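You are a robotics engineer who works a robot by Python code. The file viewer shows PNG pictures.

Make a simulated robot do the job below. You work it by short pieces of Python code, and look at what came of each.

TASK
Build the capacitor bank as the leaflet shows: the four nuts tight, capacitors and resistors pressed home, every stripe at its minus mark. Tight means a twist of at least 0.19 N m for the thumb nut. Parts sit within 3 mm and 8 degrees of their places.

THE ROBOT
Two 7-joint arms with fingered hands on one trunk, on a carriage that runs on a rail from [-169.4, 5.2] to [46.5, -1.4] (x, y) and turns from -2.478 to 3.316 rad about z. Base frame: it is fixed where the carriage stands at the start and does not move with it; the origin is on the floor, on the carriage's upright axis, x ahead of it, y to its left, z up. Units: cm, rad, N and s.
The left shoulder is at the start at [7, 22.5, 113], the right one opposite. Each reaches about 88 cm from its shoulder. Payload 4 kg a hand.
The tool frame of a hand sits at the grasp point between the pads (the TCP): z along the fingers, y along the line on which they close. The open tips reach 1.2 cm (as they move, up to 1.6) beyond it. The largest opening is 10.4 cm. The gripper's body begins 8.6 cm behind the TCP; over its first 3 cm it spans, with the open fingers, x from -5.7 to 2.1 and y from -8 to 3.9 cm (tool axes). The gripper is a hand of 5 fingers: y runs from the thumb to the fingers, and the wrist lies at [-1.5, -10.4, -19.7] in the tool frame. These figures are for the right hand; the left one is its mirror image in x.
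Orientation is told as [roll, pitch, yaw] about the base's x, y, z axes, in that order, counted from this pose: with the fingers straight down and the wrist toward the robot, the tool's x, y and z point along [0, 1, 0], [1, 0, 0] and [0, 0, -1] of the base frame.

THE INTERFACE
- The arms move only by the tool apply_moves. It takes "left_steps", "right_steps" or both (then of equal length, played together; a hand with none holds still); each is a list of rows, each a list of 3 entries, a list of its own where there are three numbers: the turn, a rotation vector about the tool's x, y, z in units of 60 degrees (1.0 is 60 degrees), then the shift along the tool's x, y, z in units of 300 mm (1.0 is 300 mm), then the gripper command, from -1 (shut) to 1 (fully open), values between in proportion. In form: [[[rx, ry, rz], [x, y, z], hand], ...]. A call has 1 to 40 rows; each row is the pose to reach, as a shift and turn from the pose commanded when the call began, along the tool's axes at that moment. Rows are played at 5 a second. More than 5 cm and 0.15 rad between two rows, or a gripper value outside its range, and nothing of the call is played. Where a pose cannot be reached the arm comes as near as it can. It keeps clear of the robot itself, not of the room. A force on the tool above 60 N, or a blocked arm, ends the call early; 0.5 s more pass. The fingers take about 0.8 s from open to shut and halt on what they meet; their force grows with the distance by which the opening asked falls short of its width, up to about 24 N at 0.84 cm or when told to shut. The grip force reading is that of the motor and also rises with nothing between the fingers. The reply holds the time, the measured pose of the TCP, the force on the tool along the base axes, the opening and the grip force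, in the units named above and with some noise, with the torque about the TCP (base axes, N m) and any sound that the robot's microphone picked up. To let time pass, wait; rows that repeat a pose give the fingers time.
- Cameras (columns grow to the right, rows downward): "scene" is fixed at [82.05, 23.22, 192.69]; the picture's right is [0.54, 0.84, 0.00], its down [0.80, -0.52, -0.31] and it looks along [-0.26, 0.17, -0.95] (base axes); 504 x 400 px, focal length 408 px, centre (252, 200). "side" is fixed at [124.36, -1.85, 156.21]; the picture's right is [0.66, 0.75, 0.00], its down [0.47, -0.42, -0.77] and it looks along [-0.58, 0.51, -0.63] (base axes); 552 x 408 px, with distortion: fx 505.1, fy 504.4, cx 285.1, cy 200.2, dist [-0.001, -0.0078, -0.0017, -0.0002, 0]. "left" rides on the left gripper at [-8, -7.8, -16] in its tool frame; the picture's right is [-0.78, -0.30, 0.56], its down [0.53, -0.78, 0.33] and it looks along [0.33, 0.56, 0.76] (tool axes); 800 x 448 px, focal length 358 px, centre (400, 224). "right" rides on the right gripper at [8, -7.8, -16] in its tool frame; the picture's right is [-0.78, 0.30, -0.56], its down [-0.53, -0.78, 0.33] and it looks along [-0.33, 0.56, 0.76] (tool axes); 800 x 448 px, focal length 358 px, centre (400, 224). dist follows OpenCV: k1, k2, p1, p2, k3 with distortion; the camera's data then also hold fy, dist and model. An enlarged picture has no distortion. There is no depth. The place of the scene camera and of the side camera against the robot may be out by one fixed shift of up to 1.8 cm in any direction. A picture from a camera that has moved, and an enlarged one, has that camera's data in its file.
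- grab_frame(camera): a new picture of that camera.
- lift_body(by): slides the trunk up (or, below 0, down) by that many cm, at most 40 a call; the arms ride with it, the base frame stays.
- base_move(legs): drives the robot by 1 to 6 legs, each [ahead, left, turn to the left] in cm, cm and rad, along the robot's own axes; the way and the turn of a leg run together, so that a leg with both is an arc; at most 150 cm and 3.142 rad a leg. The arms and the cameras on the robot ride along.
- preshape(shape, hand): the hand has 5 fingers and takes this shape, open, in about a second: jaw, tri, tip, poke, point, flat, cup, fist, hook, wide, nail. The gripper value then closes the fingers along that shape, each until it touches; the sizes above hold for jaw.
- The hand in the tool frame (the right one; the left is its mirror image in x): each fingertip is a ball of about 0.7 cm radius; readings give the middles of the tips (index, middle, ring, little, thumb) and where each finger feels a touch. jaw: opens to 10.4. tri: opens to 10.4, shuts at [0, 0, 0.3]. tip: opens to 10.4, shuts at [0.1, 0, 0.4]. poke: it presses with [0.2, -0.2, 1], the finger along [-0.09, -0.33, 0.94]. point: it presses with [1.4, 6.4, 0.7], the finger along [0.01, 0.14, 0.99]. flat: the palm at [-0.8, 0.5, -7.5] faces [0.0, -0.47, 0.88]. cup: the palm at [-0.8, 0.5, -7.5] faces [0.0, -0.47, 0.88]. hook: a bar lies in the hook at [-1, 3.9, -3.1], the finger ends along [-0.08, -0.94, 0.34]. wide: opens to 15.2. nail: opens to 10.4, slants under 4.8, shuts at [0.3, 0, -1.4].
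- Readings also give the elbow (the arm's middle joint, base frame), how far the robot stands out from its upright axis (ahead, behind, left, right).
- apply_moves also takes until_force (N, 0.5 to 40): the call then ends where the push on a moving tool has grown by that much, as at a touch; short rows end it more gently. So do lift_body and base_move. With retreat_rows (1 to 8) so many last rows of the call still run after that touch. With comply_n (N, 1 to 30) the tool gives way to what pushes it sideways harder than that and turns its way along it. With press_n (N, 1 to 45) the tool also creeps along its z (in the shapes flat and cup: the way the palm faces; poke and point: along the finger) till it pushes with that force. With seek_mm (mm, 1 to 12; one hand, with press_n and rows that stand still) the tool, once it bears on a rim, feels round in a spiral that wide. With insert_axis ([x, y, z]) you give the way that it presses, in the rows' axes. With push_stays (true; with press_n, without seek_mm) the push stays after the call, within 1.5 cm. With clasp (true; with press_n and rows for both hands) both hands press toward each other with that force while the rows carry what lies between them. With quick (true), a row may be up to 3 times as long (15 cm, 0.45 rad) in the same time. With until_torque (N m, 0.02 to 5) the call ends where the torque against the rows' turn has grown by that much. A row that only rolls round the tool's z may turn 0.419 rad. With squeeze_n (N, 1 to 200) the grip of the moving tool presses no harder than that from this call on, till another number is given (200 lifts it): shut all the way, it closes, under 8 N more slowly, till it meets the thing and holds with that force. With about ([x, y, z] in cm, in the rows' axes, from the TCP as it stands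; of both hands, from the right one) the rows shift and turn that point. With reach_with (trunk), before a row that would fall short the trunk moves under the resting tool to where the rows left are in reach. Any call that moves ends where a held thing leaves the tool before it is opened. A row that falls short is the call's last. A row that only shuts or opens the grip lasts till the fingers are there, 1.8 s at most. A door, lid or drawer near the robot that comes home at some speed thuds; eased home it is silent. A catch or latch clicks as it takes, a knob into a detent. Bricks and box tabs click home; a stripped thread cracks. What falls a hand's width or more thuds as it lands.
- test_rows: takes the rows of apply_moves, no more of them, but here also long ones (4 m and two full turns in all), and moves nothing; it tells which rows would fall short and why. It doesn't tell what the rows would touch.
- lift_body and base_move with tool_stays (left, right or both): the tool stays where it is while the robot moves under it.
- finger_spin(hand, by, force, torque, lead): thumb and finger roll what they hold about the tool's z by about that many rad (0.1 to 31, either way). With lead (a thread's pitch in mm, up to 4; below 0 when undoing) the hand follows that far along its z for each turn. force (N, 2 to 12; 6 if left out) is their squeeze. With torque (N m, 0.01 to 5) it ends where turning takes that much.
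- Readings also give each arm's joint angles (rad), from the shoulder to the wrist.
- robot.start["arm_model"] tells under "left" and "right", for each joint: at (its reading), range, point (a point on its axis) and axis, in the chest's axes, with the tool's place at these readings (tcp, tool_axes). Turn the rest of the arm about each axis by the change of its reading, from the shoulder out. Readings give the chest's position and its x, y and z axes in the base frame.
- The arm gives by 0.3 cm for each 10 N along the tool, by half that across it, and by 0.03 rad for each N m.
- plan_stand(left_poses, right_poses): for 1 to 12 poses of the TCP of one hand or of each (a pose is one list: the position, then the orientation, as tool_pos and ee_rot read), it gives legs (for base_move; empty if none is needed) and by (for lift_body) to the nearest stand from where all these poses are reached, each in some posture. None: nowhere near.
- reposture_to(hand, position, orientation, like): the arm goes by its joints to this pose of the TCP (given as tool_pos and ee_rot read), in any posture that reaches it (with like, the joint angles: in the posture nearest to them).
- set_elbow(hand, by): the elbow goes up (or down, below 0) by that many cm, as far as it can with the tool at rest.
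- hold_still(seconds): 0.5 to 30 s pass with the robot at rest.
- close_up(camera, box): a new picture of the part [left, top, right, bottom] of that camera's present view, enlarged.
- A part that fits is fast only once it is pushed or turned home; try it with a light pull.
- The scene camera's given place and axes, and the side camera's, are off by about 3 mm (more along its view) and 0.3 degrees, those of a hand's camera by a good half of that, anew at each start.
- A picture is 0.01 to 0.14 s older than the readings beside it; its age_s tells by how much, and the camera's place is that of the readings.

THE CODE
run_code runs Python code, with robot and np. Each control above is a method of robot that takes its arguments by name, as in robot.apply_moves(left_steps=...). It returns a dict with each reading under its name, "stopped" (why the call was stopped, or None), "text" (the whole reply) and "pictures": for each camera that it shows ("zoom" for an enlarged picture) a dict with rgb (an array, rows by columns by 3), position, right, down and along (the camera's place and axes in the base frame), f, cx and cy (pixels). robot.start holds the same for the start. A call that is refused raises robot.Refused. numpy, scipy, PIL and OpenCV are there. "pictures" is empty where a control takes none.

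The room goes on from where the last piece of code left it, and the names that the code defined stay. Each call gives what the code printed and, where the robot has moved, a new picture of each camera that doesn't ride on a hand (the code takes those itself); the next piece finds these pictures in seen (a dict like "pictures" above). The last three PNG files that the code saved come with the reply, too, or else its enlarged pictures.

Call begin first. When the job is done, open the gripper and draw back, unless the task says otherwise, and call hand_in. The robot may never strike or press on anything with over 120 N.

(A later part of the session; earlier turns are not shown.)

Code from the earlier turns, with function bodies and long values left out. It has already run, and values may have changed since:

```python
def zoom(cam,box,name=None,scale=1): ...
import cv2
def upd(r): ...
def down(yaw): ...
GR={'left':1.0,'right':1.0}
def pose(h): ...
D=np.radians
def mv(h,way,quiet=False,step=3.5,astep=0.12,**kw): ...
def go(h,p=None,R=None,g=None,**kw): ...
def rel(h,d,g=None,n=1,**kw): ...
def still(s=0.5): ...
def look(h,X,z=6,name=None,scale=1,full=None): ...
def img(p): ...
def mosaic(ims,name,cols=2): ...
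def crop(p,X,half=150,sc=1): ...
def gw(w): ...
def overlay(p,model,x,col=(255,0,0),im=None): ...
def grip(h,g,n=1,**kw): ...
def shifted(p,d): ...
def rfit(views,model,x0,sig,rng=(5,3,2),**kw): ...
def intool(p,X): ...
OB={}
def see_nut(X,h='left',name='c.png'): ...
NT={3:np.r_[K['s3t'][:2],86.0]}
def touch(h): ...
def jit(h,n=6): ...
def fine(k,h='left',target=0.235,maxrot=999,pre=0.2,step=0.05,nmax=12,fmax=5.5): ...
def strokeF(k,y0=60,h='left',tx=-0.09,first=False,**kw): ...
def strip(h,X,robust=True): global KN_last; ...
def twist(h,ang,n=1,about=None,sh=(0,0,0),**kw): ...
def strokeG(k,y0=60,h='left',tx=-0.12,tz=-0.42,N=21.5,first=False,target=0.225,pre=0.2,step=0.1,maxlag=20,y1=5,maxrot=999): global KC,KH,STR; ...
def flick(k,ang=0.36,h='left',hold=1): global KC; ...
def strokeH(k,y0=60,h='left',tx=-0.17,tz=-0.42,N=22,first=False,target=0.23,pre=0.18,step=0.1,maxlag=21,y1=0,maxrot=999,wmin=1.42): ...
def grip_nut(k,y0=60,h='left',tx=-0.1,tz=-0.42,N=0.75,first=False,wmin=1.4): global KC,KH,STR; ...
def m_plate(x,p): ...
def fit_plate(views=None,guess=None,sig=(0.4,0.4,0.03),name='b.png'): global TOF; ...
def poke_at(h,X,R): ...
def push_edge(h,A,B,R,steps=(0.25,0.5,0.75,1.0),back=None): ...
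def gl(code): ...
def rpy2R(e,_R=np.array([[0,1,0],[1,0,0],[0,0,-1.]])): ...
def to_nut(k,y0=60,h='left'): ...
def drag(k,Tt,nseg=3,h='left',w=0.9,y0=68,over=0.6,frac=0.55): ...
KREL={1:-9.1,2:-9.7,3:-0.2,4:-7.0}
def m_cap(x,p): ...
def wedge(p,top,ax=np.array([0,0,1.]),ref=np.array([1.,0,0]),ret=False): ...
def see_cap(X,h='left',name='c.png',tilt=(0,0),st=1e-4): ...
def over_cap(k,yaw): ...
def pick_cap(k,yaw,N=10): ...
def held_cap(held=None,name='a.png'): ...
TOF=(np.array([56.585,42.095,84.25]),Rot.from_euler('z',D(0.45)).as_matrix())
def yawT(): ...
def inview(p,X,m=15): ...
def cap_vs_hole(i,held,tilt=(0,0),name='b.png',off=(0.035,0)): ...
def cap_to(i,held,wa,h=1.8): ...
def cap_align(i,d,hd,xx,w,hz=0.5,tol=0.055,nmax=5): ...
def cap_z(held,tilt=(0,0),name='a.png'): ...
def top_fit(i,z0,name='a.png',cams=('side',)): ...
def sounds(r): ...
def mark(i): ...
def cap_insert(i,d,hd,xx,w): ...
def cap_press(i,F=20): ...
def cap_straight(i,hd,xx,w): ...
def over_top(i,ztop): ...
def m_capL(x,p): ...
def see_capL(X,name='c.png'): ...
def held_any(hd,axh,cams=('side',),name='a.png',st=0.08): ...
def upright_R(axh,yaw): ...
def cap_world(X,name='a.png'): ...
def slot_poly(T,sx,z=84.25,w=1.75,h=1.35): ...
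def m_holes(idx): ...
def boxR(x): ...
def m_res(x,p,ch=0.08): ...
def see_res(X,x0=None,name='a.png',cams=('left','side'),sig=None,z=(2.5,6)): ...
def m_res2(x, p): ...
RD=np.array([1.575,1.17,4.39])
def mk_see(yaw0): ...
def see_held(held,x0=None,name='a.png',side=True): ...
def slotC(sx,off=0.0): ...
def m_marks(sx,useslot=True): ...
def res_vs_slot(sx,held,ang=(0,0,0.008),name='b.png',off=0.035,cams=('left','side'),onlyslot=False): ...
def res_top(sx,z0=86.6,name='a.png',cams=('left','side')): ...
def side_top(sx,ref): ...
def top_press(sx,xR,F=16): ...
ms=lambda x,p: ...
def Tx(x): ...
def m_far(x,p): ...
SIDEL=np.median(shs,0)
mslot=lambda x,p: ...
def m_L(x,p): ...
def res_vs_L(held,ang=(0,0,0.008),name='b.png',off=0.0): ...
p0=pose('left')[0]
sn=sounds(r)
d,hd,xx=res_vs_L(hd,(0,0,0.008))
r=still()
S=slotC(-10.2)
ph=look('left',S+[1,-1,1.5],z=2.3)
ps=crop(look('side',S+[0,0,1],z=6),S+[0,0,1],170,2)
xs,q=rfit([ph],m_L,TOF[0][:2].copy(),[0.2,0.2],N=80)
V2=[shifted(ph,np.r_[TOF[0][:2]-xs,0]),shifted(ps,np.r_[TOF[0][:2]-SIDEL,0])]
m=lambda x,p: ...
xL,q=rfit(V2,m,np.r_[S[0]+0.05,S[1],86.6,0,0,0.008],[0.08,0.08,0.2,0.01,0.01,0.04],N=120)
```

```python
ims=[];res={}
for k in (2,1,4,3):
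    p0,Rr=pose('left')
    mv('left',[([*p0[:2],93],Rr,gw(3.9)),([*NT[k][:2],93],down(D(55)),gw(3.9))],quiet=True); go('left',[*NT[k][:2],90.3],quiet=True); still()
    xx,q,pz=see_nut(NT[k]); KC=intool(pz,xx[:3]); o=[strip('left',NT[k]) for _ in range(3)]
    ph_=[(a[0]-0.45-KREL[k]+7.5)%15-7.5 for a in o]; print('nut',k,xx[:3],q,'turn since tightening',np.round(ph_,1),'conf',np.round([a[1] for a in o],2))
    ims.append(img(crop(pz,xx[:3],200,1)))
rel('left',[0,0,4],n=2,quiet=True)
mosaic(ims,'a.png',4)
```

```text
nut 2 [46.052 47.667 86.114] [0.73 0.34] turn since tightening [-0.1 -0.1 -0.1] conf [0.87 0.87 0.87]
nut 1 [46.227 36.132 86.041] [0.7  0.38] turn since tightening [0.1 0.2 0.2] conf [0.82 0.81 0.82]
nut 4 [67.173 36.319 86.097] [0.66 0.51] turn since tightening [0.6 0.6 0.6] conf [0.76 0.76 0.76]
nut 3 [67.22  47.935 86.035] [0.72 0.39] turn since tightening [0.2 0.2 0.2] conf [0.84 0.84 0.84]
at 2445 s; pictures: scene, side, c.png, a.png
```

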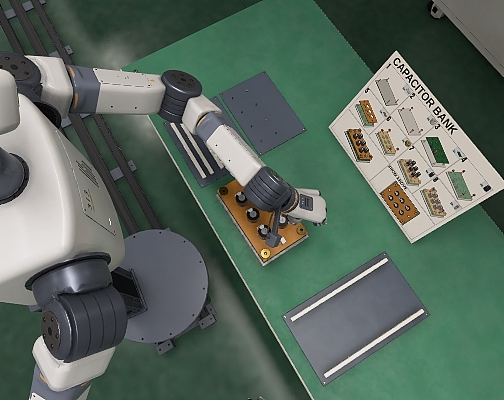

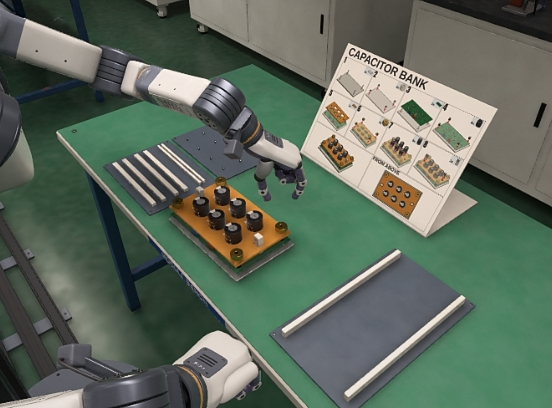

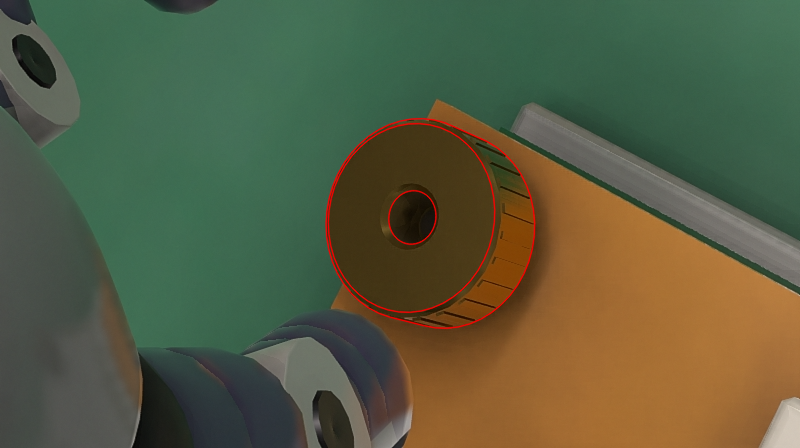

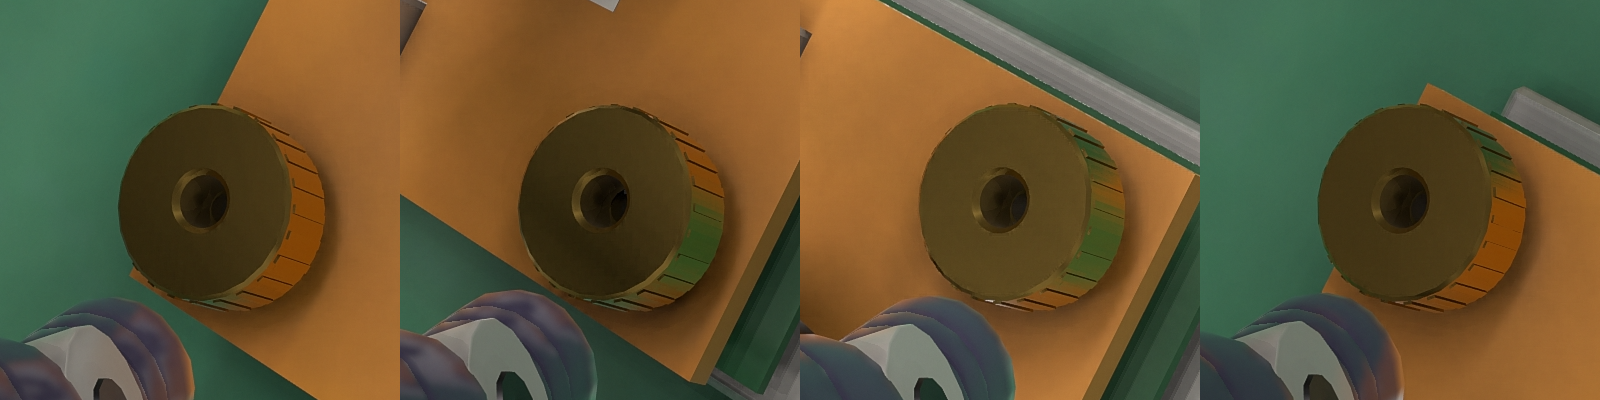

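```python
k=4
for y0 in (40,15):
    p0,Rr=pose('left')
    mv('left',[([*p0[:2],93.5],Rr,gw(3.9)),([*NT[k][:2],93.5],down(D(y0)),gw(3.9))],quiet=True); go('left',[*NT[k][:2],90.3],quiet=True); still()
    xx,q,pz=see_nut(NT[k]); KC=intool(pz,xx[:3]); o=[strip('left',NT[k]) for _ in range(2)]
    print('nut',k,y0,np.round([(a[0]-0.45-KREL[k]+7.5)%15-7.5 for a in o],1),np.round([a[1] for a in o],2))
p0,Rr=pose('left')
mv('left',[([*p0[:2],100],Rr,gw(3.9)),([22,36,104],down(D(30)),gw(3.9))]); still()
a=look('scene',[56.6,42.1,85.5],z=4.2); b=look('side',[56.6,42.1,84.5],z=3.6)
mosaic([cv2.resize(img(a),None,fx=1.6,fy=1.6,interpolation=cv2.INTER_CUBIC),cv2.resize(img(b),None,fx=1.55,fy=1.55,interpolation=cv2.INTER_CUBIC)],'a.png')
l1=zoom('side',[305,120,385,180]); l2=zoom('side',[360,155,445,222]); l3=zoom('side',[375,125,465,195]); l4=zoom('scene',[365,165,435,235])
mosaic([img(x) for x in (l1,l2,l3,l4)],'b.png',2)
```

```text
nut 4 40 [0.5 0.6] [0.8 0.8]
nut 4 15 [0.1 0.1] [0.88 0.88]
t=2454.3 left p=[21.93, 35.79, 104.07] rpy=[-0.005, -0.001, 0.532] F=[0.4, -0.1, 0.7] T=[0.0, 0.0, 0.01] w=3.99 ff=0.0 | left joints allow a turn about the tool's z of: [3.491, 0.0]
at 2455 s; pictures: scene, side, c.png, a.png, b.png
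```

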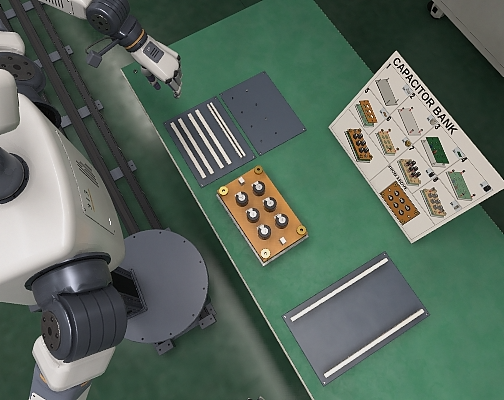

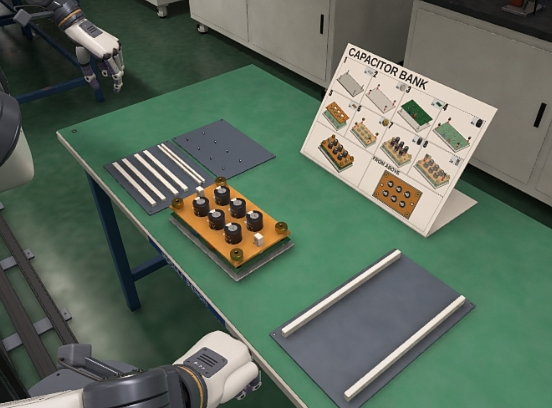

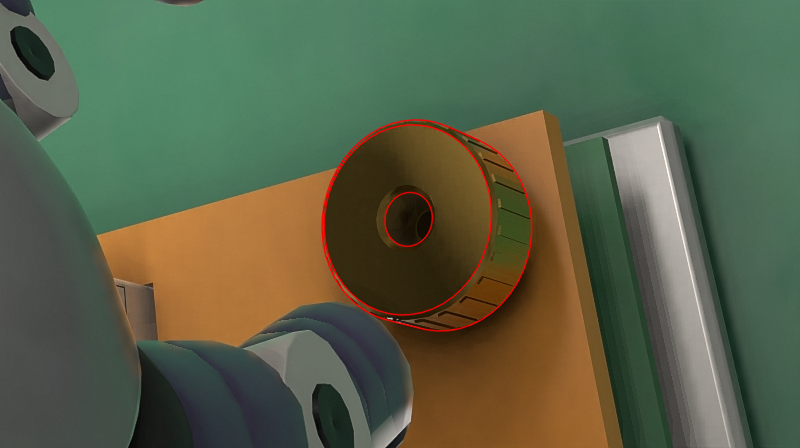

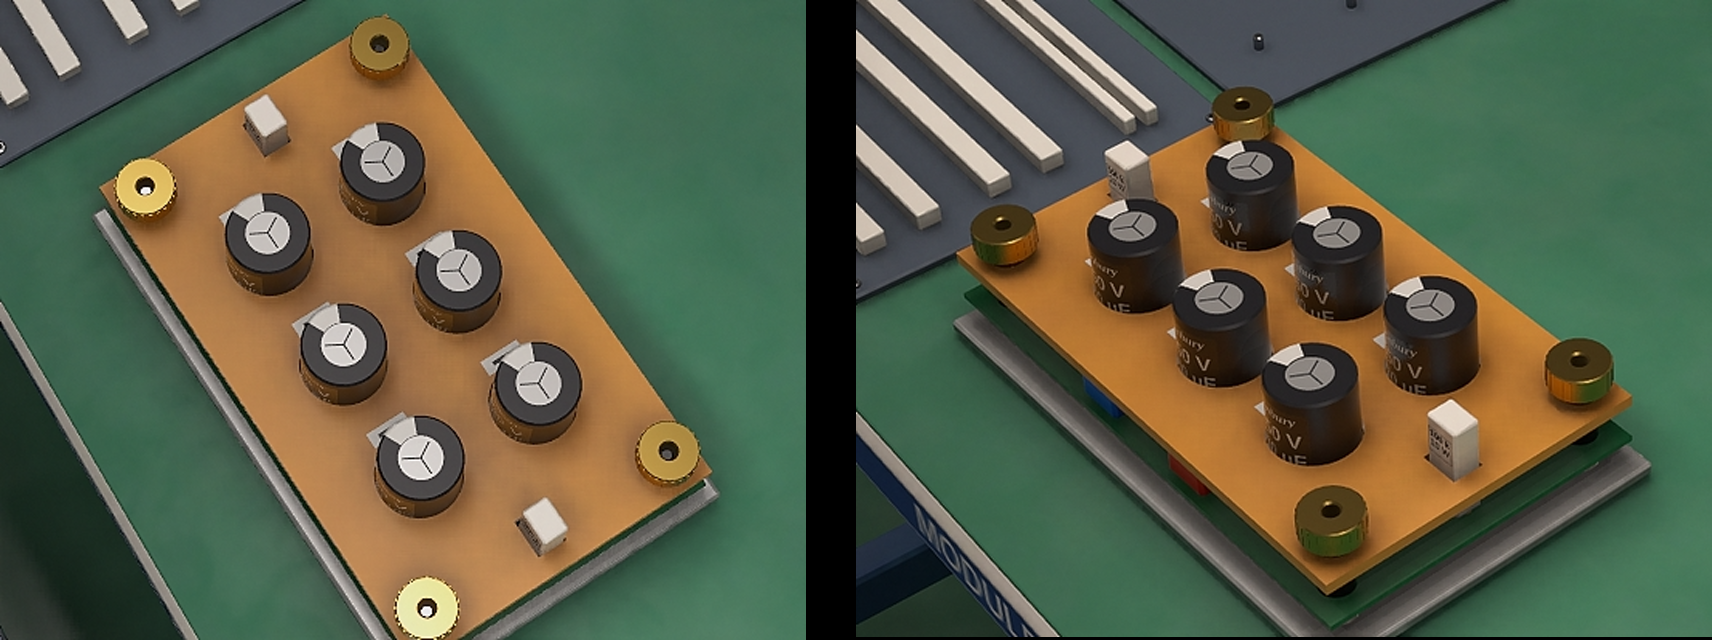

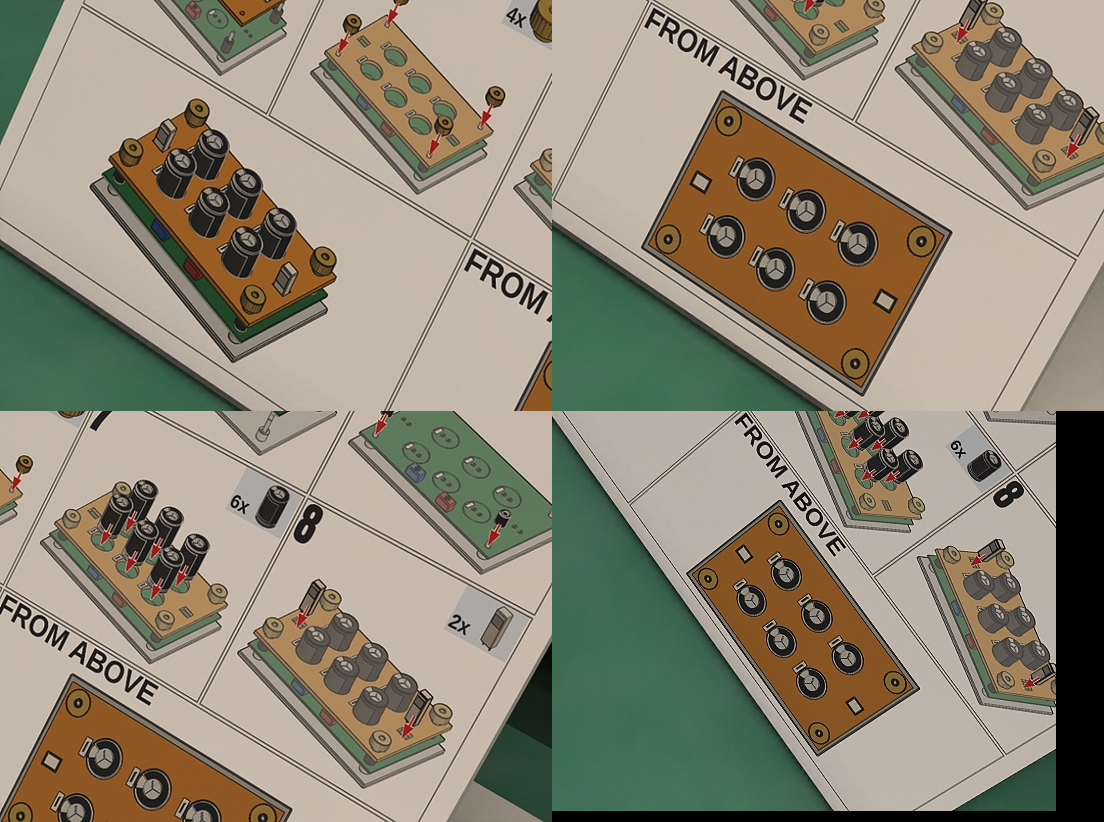

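```python
for i in range(1,7): top_fit(i,87.2,name=None,cams=('side','scene'))
r=upd(robot.preshape(shape='jaw',hand='left')); GR['left']=1.0
r=upd(robot.preshape(shape='jaw',hand='right')); GR['right']=1.0
grip('left',1.0,quiet=True); grip('right',1.0,quiet=True)
r=still(2.0); print(r['text'])
```

```text
slot 1 top [51.119 39.186 87.276] [0.58 0.48] wedge [179.9 179.7]
  slot 2 top [56.723 39.24  87.272] [0.67 0.49] wedge [179.9 179.9]
  slot 3 top [62.268 39.281 87.278] [0.61 0.51] wedge [179.9 179.7]
  slot 4 top [51.044 44.762 87.277] [0.53 0.54] wedge [180.2 179.8]
  slot 5 top [56.618 44.808 87.311] [0.5  0.49] wedge [180.7 179.9]
  slot 6 top [62.244 44.869 87.282] [0.62 0.43] wedge [179.2 179.8]
time: 2460.4
left_tool_pos: [21.93, 35.77, 104.07]
left_ee_rot: [-0.005, -0.001, 0.532]
left_contact_force: [-0.3, -0.4, -0.4]
left_mean force: [-0.01, 0.04, 0.02]
left_torque: [0.0, -0.01, 0.0]
left_gripper_width: 9.67
left_finger_force: 0.1
left_shape: jaw
left_fingertips: [[-0.62, 5.96, 0.39], [1.23, 5.91, 0.4], [2.76, 6.03, -0.01], [4.31, 5.65, -1.96], [-0.03, -5.95, 0.09]]
left_joint angles: [0.881, 1.728, -1.126, 2.459, 1.576, -0.705, -0.202]
left_elbow: [-11.04, 11.17, 131.39]
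right_tool_pos: [93.88, 14.12, 96.99]
right_ee_rot: [0.053, -0.163, 1.875]
right_contact_force: [0.5, 0.7, -0.2]
right_mean force: [0.02, -0.1, -0.14]
right_torque: [0.01, 0.0, 0.02]
right_gripper_width: 10.3
right_finger_force: 0.2
right_shape: jaw
right_fingertips: [[0.66, 5.44, 0.45], [-1.06, 5.86, 0.4], [-2.78, 5.97, -0.11], [-4.34, 5.72, -1.82], [-0.01, -6.03, 0.15]]
right_joint angles: [-0.813, 0.41, 1.134, 2.114, 1.63, -1.415, -0.937]
right_elbow: [79.26, -20.95, 106.81]
trunk travel left (down, up): [-77.9, 16.1]
robot x, y, heading: [43.96, -1.2, 1.432]
stands out: [41.7, 37.7, 235.5, 61.6]
chest position: [43.93, -1.33, 128.44]
chest axes: [[0.1373, 0.9905, 0.0], [-0.9905, 0.1373, 0.0], [0.0, 0.0, 1.0]]
at 2461 s; pictures: scene, side, 5921_zoom.png, 5923_zoom.png, 5925_zoom.png
```

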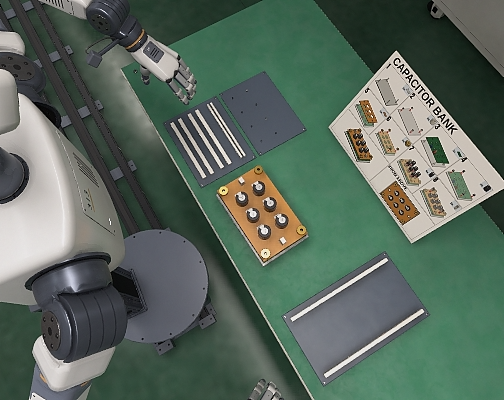

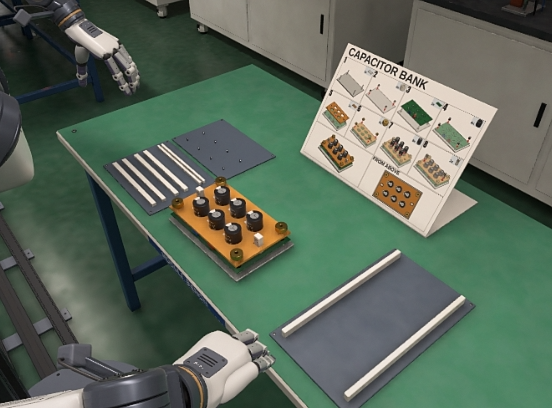

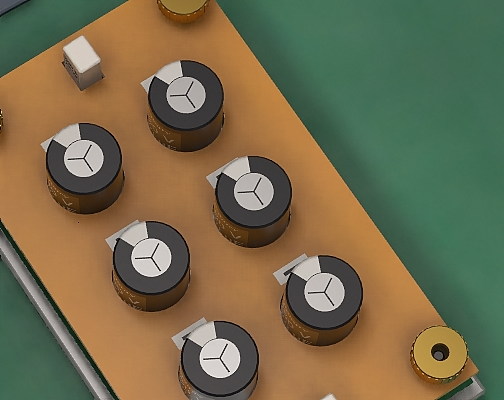

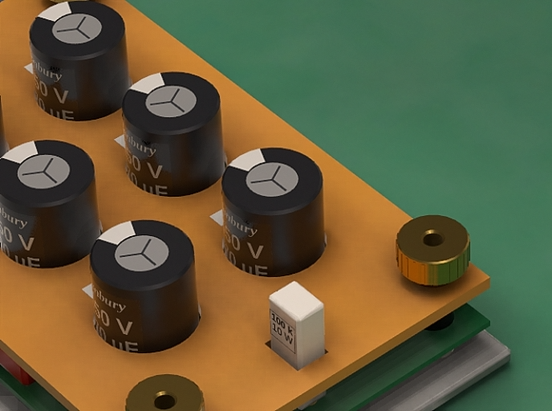

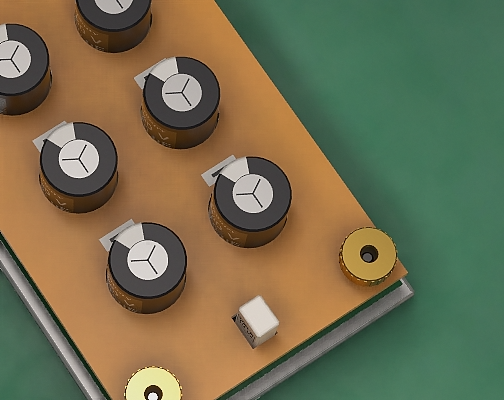

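Request:
hand_in()

```text
Handed in.
```

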